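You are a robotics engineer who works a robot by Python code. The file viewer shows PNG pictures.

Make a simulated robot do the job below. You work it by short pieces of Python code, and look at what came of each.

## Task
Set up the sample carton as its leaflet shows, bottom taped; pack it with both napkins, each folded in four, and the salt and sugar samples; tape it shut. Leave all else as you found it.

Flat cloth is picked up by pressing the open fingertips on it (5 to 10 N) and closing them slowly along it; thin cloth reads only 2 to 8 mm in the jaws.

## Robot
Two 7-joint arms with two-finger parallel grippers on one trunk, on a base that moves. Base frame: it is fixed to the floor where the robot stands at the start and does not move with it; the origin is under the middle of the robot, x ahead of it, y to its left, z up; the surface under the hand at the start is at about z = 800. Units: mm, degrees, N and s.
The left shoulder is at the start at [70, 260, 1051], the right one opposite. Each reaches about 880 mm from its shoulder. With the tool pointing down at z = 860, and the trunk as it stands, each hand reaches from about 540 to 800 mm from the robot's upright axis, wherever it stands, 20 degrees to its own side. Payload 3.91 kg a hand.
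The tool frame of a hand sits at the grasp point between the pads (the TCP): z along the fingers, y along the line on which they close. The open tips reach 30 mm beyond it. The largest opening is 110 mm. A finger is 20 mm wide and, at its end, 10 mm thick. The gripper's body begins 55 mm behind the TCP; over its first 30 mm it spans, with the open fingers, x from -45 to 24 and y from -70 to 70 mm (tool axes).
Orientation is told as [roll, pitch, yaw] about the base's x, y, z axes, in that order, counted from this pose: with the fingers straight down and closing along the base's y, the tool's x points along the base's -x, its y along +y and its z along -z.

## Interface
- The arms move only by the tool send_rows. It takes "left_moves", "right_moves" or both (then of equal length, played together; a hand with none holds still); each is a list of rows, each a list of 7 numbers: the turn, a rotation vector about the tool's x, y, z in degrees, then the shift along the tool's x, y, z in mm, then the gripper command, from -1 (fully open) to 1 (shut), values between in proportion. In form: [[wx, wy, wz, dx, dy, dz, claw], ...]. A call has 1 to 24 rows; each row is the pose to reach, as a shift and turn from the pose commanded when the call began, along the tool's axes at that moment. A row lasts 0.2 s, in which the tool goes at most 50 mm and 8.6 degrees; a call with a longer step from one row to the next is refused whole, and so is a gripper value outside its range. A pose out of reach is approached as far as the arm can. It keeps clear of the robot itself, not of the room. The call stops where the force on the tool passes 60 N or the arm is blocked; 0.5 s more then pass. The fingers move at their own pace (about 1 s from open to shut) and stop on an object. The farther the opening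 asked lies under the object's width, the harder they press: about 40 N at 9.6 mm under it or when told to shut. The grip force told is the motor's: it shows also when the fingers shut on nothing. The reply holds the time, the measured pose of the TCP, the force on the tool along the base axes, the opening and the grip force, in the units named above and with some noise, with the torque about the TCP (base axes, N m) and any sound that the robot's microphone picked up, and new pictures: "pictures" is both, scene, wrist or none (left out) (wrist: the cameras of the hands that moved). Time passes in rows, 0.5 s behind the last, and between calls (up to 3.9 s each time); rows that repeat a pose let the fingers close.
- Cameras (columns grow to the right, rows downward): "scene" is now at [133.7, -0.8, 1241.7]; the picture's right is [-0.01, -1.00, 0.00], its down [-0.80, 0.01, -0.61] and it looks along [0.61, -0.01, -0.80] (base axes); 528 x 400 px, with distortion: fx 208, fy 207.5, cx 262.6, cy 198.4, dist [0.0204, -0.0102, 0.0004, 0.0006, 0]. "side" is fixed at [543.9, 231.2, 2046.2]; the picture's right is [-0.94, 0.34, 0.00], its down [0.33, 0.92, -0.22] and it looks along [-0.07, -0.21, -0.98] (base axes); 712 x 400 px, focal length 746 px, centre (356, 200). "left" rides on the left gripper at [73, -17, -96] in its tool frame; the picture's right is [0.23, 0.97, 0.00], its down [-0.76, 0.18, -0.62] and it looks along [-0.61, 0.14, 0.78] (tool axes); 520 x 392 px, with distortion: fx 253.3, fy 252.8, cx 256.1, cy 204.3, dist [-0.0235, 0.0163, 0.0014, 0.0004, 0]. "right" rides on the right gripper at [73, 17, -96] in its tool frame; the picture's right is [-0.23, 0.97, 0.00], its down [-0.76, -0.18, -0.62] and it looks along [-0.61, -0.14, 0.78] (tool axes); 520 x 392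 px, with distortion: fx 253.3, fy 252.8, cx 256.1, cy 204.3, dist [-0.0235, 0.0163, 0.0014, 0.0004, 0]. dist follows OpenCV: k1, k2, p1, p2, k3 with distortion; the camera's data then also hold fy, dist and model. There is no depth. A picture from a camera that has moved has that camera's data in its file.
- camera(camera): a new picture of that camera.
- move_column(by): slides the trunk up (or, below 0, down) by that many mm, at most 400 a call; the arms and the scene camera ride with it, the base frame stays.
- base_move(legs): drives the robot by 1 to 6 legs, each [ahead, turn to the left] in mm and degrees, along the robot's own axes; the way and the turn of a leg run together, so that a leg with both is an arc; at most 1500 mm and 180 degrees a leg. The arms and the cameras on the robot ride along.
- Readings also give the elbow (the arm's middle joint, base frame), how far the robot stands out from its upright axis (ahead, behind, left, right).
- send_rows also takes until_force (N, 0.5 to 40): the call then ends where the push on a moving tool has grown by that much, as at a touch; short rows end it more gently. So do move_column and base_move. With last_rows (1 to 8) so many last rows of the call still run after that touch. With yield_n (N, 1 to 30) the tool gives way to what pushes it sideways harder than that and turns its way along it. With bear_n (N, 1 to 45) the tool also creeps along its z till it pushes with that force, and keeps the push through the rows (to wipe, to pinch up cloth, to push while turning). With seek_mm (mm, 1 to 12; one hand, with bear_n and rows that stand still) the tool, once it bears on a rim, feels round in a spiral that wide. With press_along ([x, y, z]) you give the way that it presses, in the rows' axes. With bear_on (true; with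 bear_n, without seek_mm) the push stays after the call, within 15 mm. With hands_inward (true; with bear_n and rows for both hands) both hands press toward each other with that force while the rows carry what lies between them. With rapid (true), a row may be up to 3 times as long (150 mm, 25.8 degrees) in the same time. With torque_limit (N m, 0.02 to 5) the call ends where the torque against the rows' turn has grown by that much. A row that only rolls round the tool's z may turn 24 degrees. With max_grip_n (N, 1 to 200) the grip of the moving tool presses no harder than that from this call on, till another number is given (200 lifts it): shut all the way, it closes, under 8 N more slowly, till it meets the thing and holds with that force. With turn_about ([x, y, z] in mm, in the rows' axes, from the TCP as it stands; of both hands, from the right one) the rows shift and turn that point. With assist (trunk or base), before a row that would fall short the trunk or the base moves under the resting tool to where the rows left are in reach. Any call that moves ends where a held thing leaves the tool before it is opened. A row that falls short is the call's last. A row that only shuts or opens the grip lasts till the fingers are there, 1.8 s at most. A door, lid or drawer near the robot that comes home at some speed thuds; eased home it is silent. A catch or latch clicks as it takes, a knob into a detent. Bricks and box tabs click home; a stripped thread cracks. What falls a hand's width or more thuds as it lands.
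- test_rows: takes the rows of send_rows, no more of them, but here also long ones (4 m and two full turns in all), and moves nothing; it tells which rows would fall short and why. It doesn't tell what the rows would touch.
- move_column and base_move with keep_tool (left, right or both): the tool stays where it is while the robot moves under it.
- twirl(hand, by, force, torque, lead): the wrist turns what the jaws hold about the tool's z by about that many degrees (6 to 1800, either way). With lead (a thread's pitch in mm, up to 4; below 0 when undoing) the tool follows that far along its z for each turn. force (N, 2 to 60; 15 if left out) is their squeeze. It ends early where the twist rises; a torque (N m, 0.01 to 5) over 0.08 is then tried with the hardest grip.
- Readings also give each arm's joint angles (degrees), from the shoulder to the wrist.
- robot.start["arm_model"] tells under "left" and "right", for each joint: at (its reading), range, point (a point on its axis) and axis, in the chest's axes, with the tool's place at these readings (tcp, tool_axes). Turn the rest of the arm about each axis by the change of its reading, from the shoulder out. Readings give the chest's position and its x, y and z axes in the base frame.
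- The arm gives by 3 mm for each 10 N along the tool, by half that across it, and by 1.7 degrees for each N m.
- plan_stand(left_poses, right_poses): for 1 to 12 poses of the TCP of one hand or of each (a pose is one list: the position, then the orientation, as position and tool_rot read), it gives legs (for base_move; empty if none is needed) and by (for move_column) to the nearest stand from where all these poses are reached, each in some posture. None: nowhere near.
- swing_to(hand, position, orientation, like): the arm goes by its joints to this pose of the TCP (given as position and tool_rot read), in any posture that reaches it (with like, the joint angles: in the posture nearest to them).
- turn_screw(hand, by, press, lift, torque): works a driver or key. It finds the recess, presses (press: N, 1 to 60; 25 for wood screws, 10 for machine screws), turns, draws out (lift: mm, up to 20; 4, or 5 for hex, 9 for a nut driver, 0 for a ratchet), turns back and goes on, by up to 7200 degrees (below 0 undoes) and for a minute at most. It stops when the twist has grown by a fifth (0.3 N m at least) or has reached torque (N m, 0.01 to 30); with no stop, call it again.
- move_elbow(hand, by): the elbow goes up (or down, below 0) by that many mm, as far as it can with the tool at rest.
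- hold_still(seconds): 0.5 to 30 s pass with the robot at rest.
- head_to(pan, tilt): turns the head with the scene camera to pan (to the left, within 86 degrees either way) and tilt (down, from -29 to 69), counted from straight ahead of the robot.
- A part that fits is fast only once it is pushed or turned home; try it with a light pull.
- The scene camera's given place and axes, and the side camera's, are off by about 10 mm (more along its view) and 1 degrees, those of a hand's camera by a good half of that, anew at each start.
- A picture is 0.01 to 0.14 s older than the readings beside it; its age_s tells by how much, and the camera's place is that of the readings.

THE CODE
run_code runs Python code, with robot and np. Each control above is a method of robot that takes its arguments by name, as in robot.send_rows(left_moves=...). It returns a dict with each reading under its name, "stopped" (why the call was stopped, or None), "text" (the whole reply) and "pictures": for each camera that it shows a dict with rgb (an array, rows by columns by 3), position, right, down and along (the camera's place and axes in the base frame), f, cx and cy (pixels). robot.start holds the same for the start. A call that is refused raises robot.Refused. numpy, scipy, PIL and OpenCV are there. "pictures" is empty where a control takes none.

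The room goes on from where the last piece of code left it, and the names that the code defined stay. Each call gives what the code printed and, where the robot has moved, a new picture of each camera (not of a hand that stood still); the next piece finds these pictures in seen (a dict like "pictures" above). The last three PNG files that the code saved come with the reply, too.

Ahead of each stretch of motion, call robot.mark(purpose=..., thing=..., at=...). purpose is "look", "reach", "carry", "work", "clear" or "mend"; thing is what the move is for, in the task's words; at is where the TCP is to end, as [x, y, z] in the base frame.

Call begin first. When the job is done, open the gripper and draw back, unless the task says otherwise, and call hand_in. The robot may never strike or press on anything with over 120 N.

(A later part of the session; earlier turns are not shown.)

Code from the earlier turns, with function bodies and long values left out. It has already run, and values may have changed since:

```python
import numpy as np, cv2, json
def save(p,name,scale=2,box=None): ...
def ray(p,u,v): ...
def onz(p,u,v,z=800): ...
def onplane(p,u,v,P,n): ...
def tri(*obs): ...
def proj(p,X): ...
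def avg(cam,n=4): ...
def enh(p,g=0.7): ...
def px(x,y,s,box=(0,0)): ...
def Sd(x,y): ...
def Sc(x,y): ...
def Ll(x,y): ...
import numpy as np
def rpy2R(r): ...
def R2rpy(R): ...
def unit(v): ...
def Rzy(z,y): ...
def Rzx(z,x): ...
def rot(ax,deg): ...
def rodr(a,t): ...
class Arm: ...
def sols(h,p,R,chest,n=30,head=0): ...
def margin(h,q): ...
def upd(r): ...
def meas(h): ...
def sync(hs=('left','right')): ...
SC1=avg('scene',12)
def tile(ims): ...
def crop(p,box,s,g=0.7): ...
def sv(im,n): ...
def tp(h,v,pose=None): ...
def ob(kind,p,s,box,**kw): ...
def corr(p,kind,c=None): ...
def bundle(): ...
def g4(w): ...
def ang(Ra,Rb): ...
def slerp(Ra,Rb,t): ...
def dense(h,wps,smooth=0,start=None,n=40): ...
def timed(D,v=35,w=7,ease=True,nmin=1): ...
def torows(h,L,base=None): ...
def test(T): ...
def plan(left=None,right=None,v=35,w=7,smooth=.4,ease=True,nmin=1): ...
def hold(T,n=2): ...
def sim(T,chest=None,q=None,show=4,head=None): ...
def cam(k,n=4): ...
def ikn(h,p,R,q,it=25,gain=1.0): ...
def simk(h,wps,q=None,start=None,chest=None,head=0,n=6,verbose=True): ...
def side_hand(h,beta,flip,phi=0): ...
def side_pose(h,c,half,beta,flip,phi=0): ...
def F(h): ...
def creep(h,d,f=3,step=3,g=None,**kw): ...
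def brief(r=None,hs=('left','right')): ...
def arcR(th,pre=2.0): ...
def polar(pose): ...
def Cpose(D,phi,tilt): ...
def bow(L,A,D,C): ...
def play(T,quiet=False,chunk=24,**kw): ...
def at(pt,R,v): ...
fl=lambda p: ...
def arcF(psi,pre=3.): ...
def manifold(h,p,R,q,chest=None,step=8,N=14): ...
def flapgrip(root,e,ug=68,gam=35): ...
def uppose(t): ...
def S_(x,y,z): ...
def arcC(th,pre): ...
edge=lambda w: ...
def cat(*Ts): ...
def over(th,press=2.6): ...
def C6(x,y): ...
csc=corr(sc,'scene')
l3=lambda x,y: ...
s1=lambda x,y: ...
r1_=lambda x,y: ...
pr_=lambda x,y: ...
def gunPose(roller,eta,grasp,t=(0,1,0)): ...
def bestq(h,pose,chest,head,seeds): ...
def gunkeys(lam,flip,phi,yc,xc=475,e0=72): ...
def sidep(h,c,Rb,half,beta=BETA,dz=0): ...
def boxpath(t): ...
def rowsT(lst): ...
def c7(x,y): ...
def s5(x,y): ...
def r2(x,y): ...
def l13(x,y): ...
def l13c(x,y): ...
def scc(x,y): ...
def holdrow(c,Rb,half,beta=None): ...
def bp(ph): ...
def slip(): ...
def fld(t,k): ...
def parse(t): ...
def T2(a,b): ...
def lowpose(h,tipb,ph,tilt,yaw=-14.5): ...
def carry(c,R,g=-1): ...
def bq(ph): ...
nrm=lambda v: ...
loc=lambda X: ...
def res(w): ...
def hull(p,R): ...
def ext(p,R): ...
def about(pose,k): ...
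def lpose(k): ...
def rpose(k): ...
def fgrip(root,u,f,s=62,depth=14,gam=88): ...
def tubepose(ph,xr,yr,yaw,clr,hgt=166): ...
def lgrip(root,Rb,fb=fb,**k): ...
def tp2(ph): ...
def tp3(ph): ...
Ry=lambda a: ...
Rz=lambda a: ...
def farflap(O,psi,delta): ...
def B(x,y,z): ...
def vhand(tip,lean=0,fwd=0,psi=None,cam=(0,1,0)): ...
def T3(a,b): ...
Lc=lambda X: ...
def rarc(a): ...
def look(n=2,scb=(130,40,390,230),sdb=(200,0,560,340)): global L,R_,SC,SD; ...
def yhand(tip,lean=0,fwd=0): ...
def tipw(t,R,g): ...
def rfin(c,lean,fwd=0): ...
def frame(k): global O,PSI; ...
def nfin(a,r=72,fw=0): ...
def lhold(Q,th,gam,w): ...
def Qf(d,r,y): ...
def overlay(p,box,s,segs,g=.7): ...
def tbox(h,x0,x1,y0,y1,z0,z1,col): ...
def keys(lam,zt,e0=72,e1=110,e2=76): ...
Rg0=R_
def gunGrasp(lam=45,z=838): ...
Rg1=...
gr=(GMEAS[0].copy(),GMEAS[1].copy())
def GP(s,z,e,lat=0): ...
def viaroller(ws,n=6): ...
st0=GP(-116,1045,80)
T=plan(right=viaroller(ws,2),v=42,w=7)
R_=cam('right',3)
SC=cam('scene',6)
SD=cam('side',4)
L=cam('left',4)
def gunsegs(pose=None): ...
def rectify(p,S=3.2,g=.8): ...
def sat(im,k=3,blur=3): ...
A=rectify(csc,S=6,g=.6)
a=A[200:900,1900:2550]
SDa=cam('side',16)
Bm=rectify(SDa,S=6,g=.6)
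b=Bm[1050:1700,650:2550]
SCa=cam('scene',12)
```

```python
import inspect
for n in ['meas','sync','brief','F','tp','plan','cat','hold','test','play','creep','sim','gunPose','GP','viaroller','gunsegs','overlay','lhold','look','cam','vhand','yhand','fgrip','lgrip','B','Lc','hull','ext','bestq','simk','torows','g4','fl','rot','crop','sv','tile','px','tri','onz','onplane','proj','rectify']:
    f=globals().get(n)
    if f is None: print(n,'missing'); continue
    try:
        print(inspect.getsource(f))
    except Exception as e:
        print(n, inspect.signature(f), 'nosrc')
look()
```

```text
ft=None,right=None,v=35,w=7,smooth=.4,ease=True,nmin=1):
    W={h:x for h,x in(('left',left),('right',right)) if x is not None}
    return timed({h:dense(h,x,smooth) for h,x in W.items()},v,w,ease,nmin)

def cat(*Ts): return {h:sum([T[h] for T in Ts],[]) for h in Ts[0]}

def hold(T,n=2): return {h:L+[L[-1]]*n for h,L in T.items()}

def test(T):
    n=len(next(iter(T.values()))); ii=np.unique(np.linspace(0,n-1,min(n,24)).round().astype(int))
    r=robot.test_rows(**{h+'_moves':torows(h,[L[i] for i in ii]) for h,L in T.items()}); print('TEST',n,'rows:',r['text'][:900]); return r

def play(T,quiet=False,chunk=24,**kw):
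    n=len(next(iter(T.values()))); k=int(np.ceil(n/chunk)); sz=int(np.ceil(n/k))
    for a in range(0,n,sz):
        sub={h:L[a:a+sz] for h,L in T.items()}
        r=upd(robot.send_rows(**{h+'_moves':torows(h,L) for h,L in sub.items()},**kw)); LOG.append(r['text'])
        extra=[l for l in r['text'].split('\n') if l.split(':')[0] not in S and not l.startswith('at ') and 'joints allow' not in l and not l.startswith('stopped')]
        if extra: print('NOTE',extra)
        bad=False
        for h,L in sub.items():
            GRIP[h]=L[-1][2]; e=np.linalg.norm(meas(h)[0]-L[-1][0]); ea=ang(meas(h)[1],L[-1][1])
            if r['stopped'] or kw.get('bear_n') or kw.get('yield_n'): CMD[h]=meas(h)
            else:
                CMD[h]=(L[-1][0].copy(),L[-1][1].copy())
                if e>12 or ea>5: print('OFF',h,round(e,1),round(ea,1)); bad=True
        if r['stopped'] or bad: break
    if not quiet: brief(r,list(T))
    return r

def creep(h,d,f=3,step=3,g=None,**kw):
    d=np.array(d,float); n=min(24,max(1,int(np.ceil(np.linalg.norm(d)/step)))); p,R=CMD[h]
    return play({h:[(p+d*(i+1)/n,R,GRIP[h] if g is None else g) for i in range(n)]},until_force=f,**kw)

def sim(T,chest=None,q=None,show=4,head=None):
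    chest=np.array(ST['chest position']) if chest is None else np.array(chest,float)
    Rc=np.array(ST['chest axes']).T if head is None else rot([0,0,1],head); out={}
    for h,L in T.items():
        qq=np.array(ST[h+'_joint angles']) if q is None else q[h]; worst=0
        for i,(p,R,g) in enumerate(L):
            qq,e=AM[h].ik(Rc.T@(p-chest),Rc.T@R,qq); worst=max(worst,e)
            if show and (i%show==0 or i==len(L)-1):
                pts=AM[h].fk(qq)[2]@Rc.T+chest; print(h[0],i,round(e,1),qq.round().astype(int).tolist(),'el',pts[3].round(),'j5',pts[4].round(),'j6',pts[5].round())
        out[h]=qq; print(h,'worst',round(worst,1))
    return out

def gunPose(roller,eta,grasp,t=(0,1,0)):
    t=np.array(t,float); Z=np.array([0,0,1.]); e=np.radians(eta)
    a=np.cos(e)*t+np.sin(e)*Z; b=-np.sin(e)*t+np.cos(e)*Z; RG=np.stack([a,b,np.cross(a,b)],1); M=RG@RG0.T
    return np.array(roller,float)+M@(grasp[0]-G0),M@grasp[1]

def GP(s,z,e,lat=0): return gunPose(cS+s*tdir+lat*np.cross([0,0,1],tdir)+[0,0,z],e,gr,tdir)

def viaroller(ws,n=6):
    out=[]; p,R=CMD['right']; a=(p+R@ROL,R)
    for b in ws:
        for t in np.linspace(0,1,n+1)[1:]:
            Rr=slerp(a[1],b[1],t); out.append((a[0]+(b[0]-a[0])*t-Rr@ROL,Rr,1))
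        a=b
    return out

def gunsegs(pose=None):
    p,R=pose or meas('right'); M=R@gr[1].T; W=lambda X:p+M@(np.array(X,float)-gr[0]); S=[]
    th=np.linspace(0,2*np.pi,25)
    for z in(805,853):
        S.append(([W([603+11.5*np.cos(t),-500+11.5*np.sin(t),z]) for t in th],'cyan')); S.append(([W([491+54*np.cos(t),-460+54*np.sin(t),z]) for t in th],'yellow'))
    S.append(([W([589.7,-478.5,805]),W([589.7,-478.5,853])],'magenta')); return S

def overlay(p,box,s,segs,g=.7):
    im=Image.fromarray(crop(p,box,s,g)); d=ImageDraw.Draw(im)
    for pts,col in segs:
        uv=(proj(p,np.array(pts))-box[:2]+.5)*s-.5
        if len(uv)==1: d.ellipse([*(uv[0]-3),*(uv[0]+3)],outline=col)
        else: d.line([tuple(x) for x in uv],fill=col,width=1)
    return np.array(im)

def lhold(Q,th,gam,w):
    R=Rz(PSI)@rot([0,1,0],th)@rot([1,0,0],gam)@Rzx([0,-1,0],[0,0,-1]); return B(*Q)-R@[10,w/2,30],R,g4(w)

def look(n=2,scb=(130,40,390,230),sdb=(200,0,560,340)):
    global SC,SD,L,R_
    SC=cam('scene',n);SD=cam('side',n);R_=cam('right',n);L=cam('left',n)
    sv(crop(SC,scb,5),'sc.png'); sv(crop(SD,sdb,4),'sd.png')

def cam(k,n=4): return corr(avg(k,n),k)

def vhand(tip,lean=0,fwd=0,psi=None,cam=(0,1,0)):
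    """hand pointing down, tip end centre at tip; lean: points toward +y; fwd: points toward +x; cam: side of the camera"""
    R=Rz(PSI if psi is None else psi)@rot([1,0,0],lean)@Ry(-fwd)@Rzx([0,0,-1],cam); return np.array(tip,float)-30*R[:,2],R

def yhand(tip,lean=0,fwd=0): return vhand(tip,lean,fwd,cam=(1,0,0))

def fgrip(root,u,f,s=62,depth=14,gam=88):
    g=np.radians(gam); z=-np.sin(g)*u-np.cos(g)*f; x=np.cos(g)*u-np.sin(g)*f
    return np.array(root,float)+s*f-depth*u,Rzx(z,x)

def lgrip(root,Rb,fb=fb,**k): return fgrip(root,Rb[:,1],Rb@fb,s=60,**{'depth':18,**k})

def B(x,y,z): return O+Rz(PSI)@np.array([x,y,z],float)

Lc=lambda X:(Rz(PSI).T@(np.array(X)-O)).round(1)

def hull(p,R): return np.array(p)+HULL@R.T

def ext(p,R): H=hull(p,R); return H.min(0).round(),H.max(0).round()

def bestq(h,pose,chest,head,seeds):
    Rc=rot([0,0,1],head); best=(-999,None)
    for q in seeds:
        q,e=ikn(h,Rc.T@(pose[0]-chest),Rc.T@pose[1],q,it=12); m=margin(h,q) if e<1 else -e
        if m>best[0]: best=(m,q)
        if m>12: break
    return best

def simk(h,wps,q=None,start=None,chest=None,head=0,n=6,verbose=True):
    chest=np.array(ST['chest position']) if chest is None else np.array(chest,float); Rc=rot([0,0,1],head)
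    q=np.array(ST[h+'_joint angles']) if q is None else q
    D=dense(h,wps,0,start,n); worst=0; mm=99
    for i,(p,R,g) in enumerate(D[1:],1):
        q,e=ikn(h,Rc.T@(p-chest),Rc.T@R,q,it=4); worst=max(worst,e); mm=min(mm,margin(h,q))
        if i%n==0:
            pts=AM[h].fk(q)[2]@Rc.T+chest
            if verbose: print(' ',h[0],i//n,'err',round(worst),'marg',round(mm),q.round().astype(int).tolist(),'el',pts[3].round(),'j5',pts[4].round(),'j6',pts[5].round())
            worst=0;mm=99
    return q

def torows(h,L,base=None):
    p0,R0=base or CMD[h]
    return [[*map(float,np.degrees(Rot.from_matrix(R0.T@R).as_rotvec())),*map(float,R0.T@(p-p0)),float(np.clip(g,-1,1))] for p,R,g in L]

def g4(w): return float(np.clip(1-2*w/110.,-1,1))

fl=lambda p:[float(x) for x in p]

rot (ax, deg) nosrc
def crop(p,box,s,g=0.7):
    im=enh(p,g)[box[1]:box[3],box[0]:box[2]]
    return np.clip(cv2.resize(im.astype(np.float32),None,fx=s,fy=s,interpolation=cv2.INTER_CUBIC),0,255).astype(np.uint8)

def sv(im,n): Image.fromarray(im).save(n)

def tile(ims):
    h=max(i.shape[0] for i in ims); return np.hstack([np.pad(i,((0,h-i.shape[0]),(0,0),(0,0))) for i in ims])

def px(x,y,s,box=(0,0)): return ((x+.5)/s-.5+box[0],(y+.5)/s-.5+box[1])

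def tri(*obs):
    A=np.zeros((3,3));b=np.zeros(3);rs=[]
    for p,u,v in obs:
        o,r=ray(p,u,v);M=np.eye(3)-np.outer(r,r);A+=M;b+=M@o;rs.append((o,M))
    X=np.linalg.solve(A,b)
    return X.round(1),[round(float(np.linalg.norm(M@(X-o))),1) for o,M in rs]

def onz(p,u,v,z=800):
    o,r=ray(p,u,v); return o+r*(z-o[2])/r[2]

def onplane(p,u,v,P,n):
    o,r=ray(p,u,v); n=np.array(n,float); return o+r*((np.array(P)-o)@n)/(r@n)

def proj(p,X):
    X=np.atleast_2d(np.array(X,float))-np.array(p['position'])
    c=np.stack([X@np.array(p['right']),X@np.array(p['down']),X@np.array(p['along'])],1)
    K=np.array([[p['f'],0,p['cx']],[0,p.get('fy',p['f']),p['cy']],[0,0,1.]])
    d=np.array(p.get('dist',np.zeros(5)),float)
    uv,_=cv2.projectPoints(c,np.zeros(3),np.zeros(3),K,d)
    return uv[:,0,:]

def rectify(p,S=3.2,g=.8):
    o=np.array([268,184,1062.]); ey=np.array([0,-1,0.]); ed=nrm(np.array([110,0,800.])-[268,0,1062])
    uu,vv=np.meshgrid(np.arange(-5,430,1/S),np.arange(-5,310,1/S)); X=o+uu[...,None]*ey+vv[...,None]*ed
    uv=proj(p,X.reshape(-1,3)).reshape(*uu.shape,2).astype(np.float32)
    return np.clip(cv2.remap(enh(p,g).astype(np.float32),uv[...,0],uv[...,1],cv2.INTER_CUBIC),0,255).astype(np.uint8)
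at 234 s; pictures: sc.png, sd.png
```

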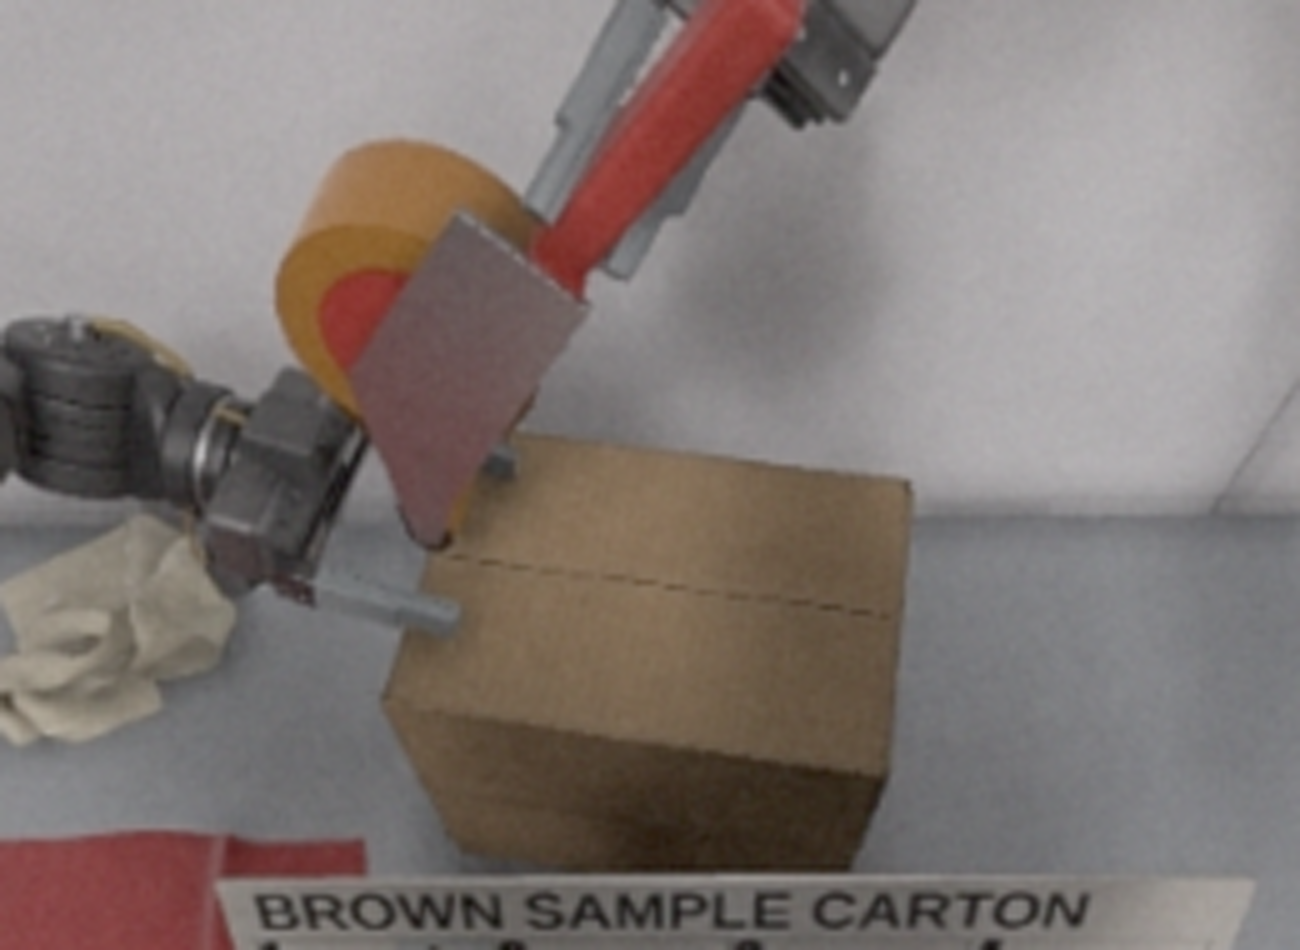

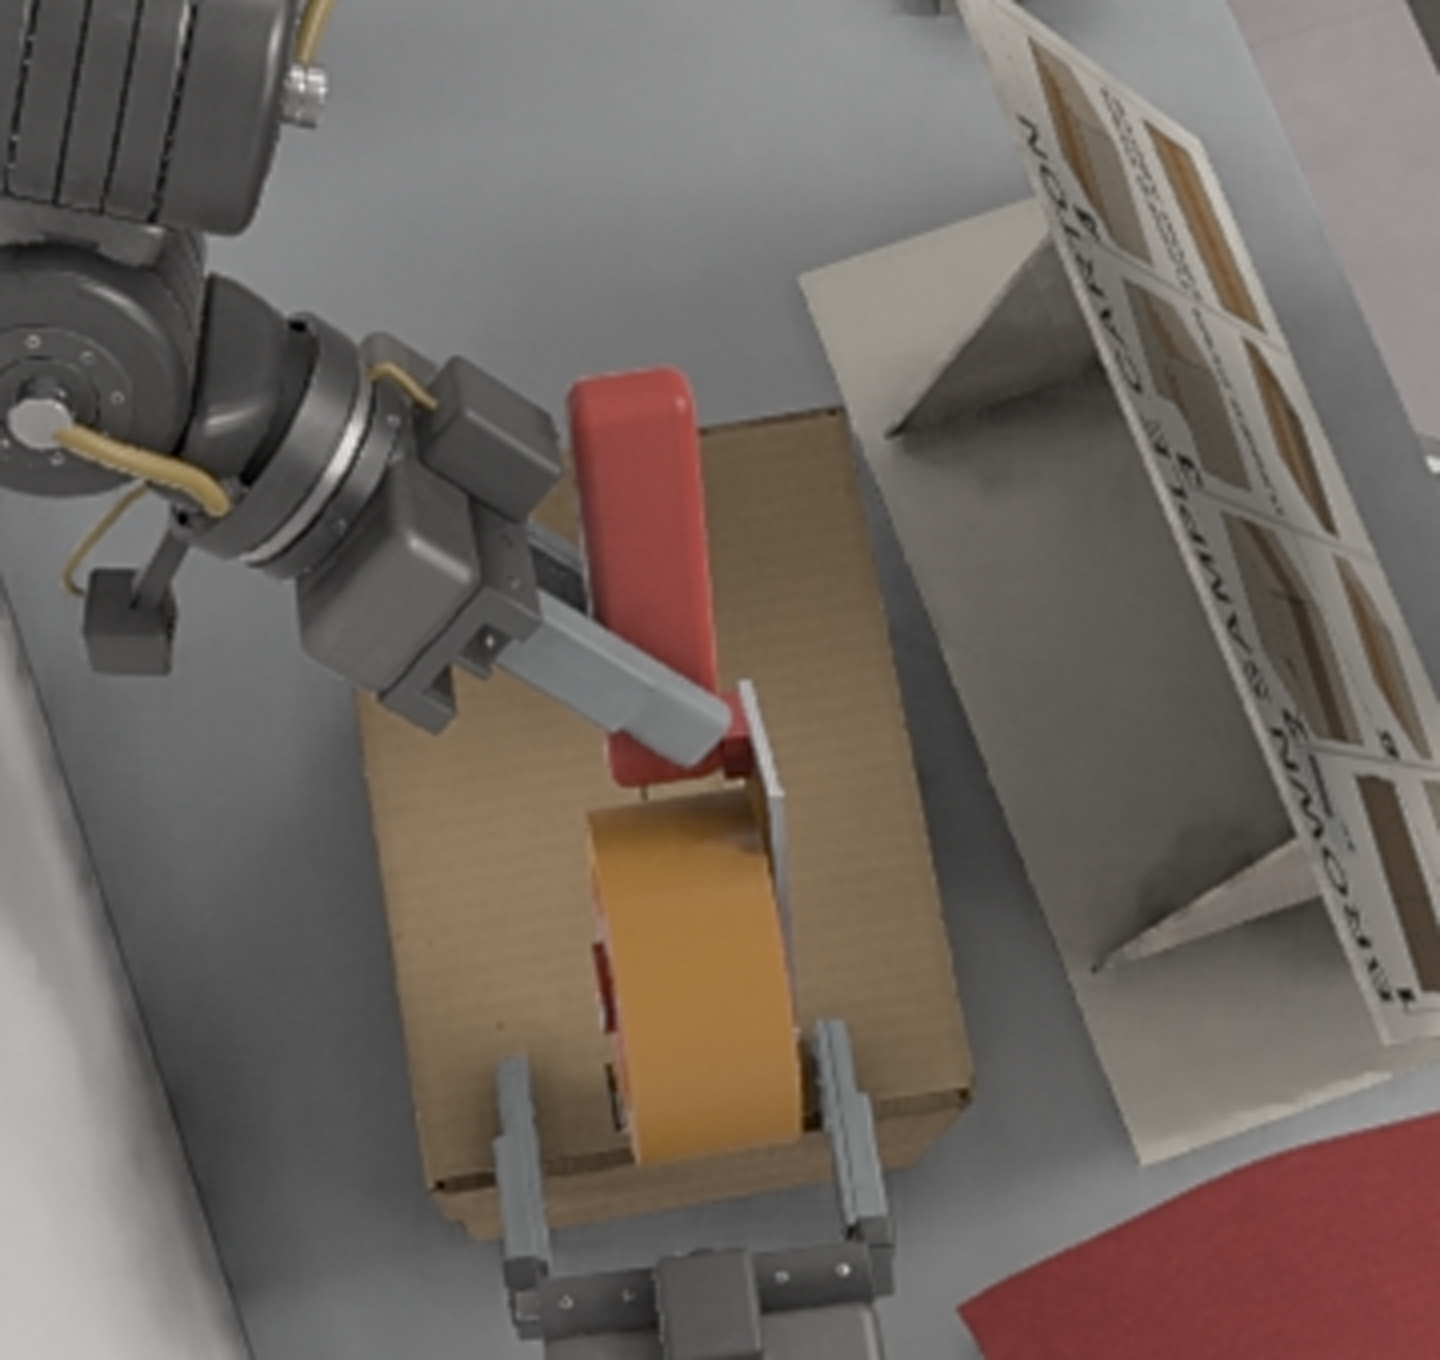

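```python
SCm=cam('scene',12)
sv(rectify(SCm,3.2),'leaf.png')
sv(crop(L,(0,0,520,392),2.5),'l.png'); sv(crop(R_,(0,0,520,392),2.5),'r.png')
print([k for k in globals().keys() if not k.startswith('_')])
```

```text
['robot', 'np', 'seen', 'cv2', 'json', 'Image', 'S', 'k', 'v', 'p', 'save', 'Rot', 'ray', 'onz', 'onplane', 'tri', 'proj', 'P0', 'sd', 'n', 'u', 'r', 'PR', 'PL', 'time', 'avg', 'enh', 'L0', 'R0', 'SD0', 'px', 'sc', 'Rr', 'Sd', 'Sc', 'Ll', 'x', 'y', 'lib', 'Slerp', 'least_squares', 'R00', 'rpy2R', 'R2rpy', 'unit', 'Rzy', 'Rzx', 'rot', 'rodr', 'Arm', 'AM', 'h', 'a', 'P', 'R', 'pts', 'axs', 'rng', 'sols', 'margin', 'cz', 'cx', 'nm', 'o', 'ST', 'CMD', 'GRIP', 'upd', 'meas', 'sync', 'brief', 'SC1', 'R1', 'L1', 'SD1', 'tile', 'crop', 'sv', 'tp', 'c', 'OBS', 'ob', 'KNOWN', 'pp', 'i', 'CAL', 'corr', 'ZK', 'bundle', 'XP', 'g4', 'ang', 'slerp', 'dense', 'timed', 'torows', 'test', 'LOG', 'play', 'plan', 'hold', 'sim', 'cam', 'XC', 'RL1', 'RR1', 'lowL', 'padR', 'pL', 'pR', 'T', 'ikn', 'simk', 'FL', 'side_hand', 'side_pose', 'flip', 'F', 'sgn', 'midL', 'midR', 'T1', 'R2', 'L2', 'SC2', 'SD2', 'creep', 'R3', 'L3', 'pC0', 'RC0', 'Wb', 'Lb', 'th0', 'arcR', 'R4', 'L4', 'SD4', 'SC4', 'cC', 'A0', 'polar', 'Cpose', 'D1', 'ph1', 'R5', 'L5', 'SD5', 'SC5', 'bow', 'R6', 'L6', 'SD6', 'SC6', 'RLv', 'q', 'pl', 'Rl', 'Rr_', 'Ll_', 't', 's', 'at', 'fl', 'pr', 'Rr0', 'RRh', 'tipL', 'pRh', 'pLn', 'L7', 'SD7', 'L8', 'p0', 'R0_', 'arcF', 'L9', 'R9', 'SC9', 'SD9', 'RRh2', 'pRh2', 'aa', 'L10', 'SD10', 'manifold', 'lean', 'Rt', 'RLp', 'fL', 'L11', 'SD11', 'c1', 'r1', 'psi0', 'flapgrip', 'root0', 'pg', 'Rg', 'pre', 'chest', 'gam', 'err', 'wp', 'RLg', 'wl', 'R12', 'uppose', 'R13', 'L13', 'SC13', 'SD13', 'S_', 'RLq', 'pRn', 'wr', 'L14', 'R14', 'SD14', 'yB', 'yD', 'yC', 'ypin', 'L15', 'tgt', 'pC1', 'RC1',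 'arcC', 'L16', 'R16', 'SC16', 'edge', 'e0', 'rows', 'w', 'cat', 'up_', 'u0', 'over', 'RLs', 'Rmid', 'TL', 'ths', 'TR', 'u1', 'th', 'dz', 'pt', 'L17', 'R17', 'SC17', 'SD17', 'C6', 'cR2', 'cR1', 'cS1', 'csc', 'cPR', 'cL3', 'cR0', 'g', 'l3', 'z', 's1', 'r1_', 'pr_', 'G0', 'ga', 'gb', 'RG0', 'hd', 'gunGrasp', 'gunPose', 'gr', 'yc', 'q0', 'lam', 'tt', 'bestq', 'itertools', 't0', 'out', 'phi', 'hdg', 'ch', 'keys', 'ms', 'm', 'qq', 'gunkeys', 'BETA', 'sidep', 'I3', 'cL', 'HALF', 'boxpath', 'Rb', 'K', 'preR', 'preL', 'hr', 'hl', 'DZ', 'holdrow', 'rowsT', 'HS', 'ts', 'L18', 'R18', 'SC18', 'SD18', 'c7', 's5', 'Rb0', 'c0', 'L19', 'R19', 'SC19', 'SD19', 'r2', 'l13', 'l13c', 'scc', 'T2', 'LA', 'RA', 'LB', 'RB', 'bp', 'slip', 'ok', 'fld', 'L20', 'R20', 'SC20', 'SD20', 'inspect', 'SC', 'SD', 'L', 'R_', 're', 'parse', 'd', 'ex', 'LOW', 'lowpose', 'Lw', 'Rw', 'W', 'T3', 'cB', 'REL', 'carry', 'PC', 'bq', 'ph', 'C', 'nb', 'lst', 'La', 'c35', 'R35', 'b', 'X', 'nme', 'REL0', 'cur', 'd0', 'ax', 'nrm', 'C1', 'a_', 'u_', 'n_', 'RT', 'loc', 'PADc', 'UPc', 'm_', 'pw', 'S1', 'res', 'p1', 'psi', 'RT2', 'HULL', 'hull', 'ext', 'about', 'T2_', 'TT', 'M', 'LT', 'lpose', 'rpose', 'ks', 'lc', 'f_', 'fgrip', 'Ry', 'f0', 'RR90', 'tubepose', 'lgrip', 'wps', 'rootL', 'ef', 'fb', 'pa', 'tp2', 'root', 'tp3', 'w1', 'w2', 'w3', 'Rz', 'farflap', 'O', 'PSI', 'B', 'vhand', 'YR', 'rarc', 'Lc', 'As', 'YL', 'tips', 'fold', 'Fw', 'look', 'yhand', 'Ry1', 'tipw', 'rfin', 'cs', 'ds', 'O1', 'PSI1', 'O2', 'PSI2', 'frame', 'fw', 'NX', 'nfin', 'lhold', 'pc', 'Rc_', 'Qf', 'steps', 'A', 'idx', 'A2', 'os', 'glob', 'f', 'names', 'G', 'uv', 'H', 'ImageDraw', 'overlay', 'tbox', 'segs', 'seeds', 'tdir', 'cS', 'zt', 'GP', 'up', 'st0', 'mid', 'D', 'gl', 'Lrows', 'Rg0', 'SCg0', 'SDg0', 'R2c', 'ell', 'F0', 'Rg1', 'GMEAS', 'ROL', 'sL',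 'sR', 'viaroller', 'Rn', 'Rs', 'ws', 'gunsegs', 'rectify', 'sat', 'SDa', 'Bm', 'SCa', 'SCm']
at 234 s; pictures: leaf.png, l.png, r.png
```

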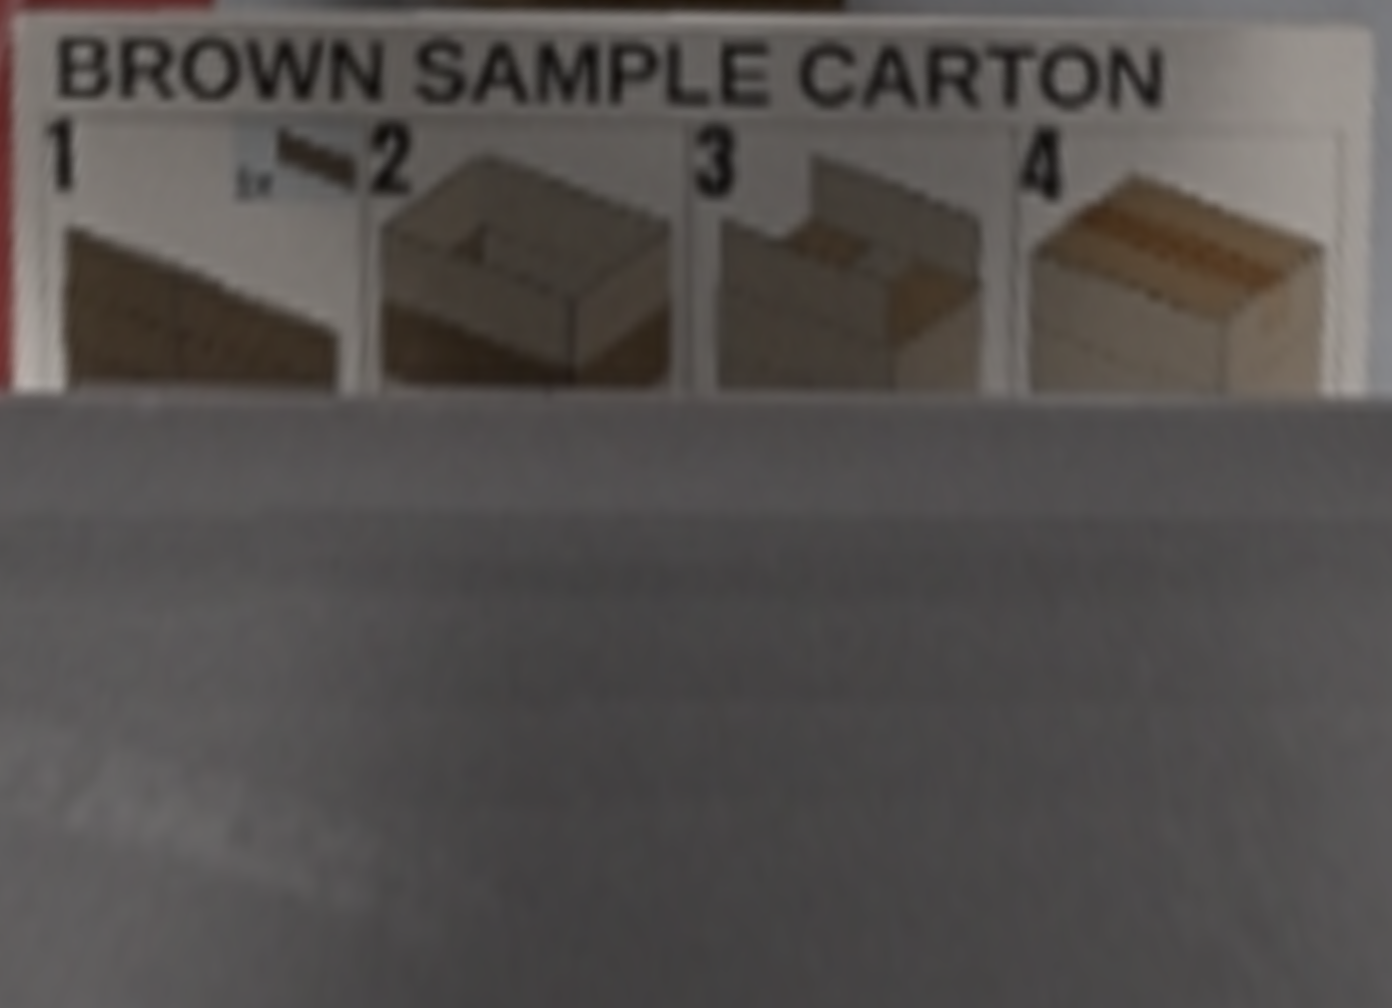

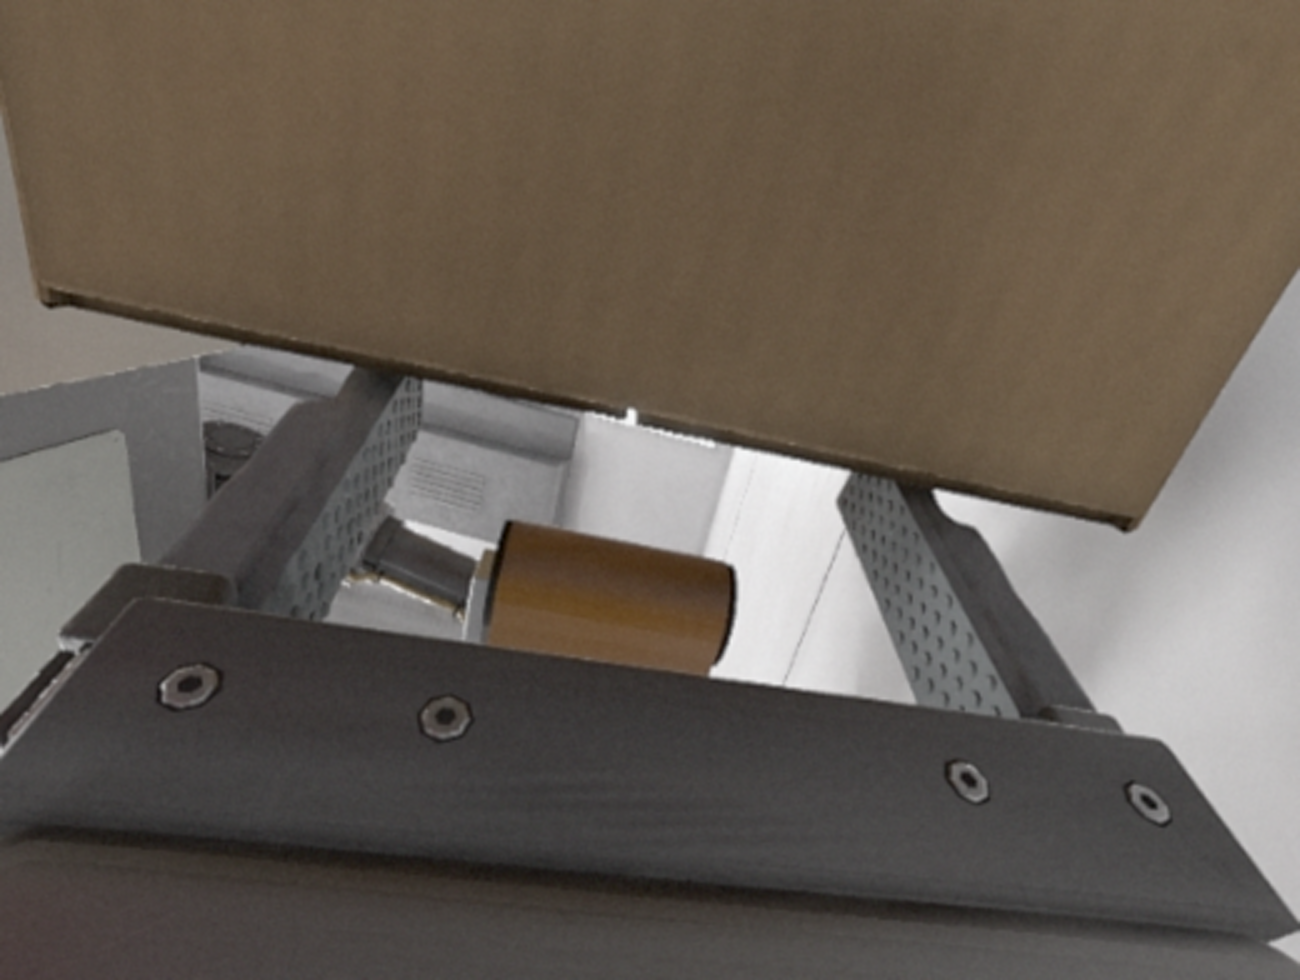

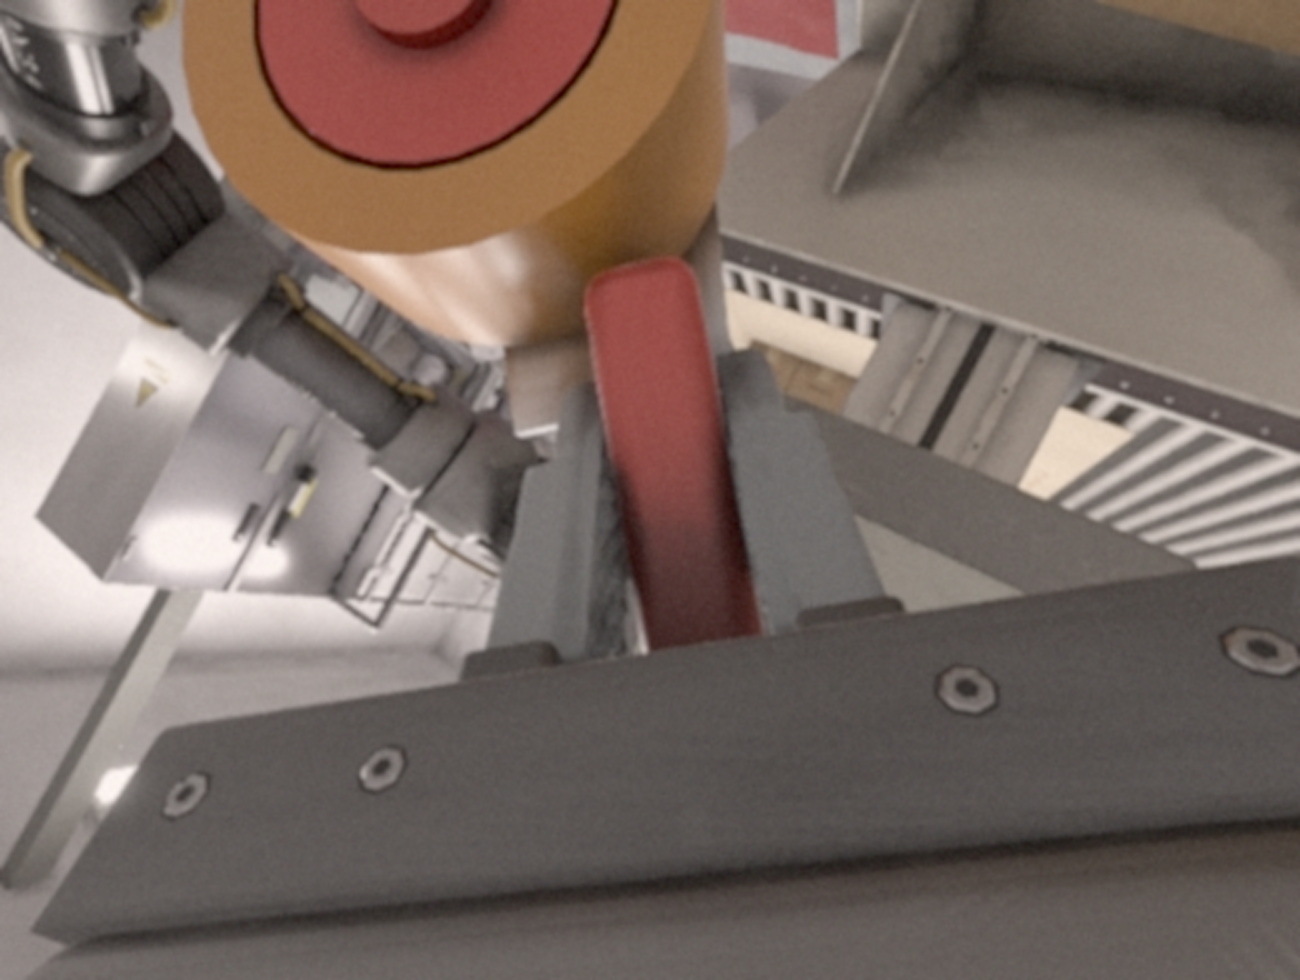

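```python
for n in ['SC1','SC2','SC4','SCg0','Rg0','Rg1','R2','R1','R0','PR','SCa','SDa']:
    p=globals()[n]
    try: print(n,np.round(p['position']),np.round(p['along'],2),p['rgb'].shape)
    except Exception as e: print(n,type(p),e)
sv(rectify(SC1,3.2),'leaf.png')
sv(crop(Rg0,(0,0,520,392),2.5),'a.png'); sv(crop(Rg1,(0,0,520,392),2.5),'b.png')
```

```text
SC1 [ 119.    0. 1457.] [ 0.4  0.  -0.9] (400, 528, 3)
SC2 [ 119.   -0. 1457.] [ 0.4  0.  -0.9] (400, 528, 3)
SC4 [ 113.   -3. 1461.] [ 0.4  0.  -0.9] (400, 528, 3)
SCg0 [ 112.   -3. 1460.] [ 0.4  0.  -0.9] (400, 528, 3)
Rg0 [ 371. -515. 1047.] [ 0.1  0.2 -1. ] (392, 520, 3)
Rg1 [ 383. -516.  952.] [ 0.1  0.2 -1. ] (392, 520, 3)
R2 [ 503. -231. 1166.] [-0.2 -0.5 -0.9] (392, 520, 3)
R1 <class 'numpy.ndarray'> only integers, slices (`:`), ellipsis (`...`), numpy.newaxis (`None`) and integer or boolean arrays are valid indices
R0 <class 'numpy.ndarray'> only integers, slices (`:`), ellipsis (`...`), numpy.newaxis (`None`) and integer or boolean arrays are valid indices
PR [ 100.  -71. 1246.] [ 0.4 -0.5 -0.8] (400, 528, 3)
SCa [ 112.   -3. 1459.] [ 0.4  0.  -0.9] (400, 528, 3)
SDa [ 544.  236. 2049.] [-0.1 -0.2 -1. ] (400, 712, 3)
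at 234 s; pictures: leaf.png, a.png, b.png
```

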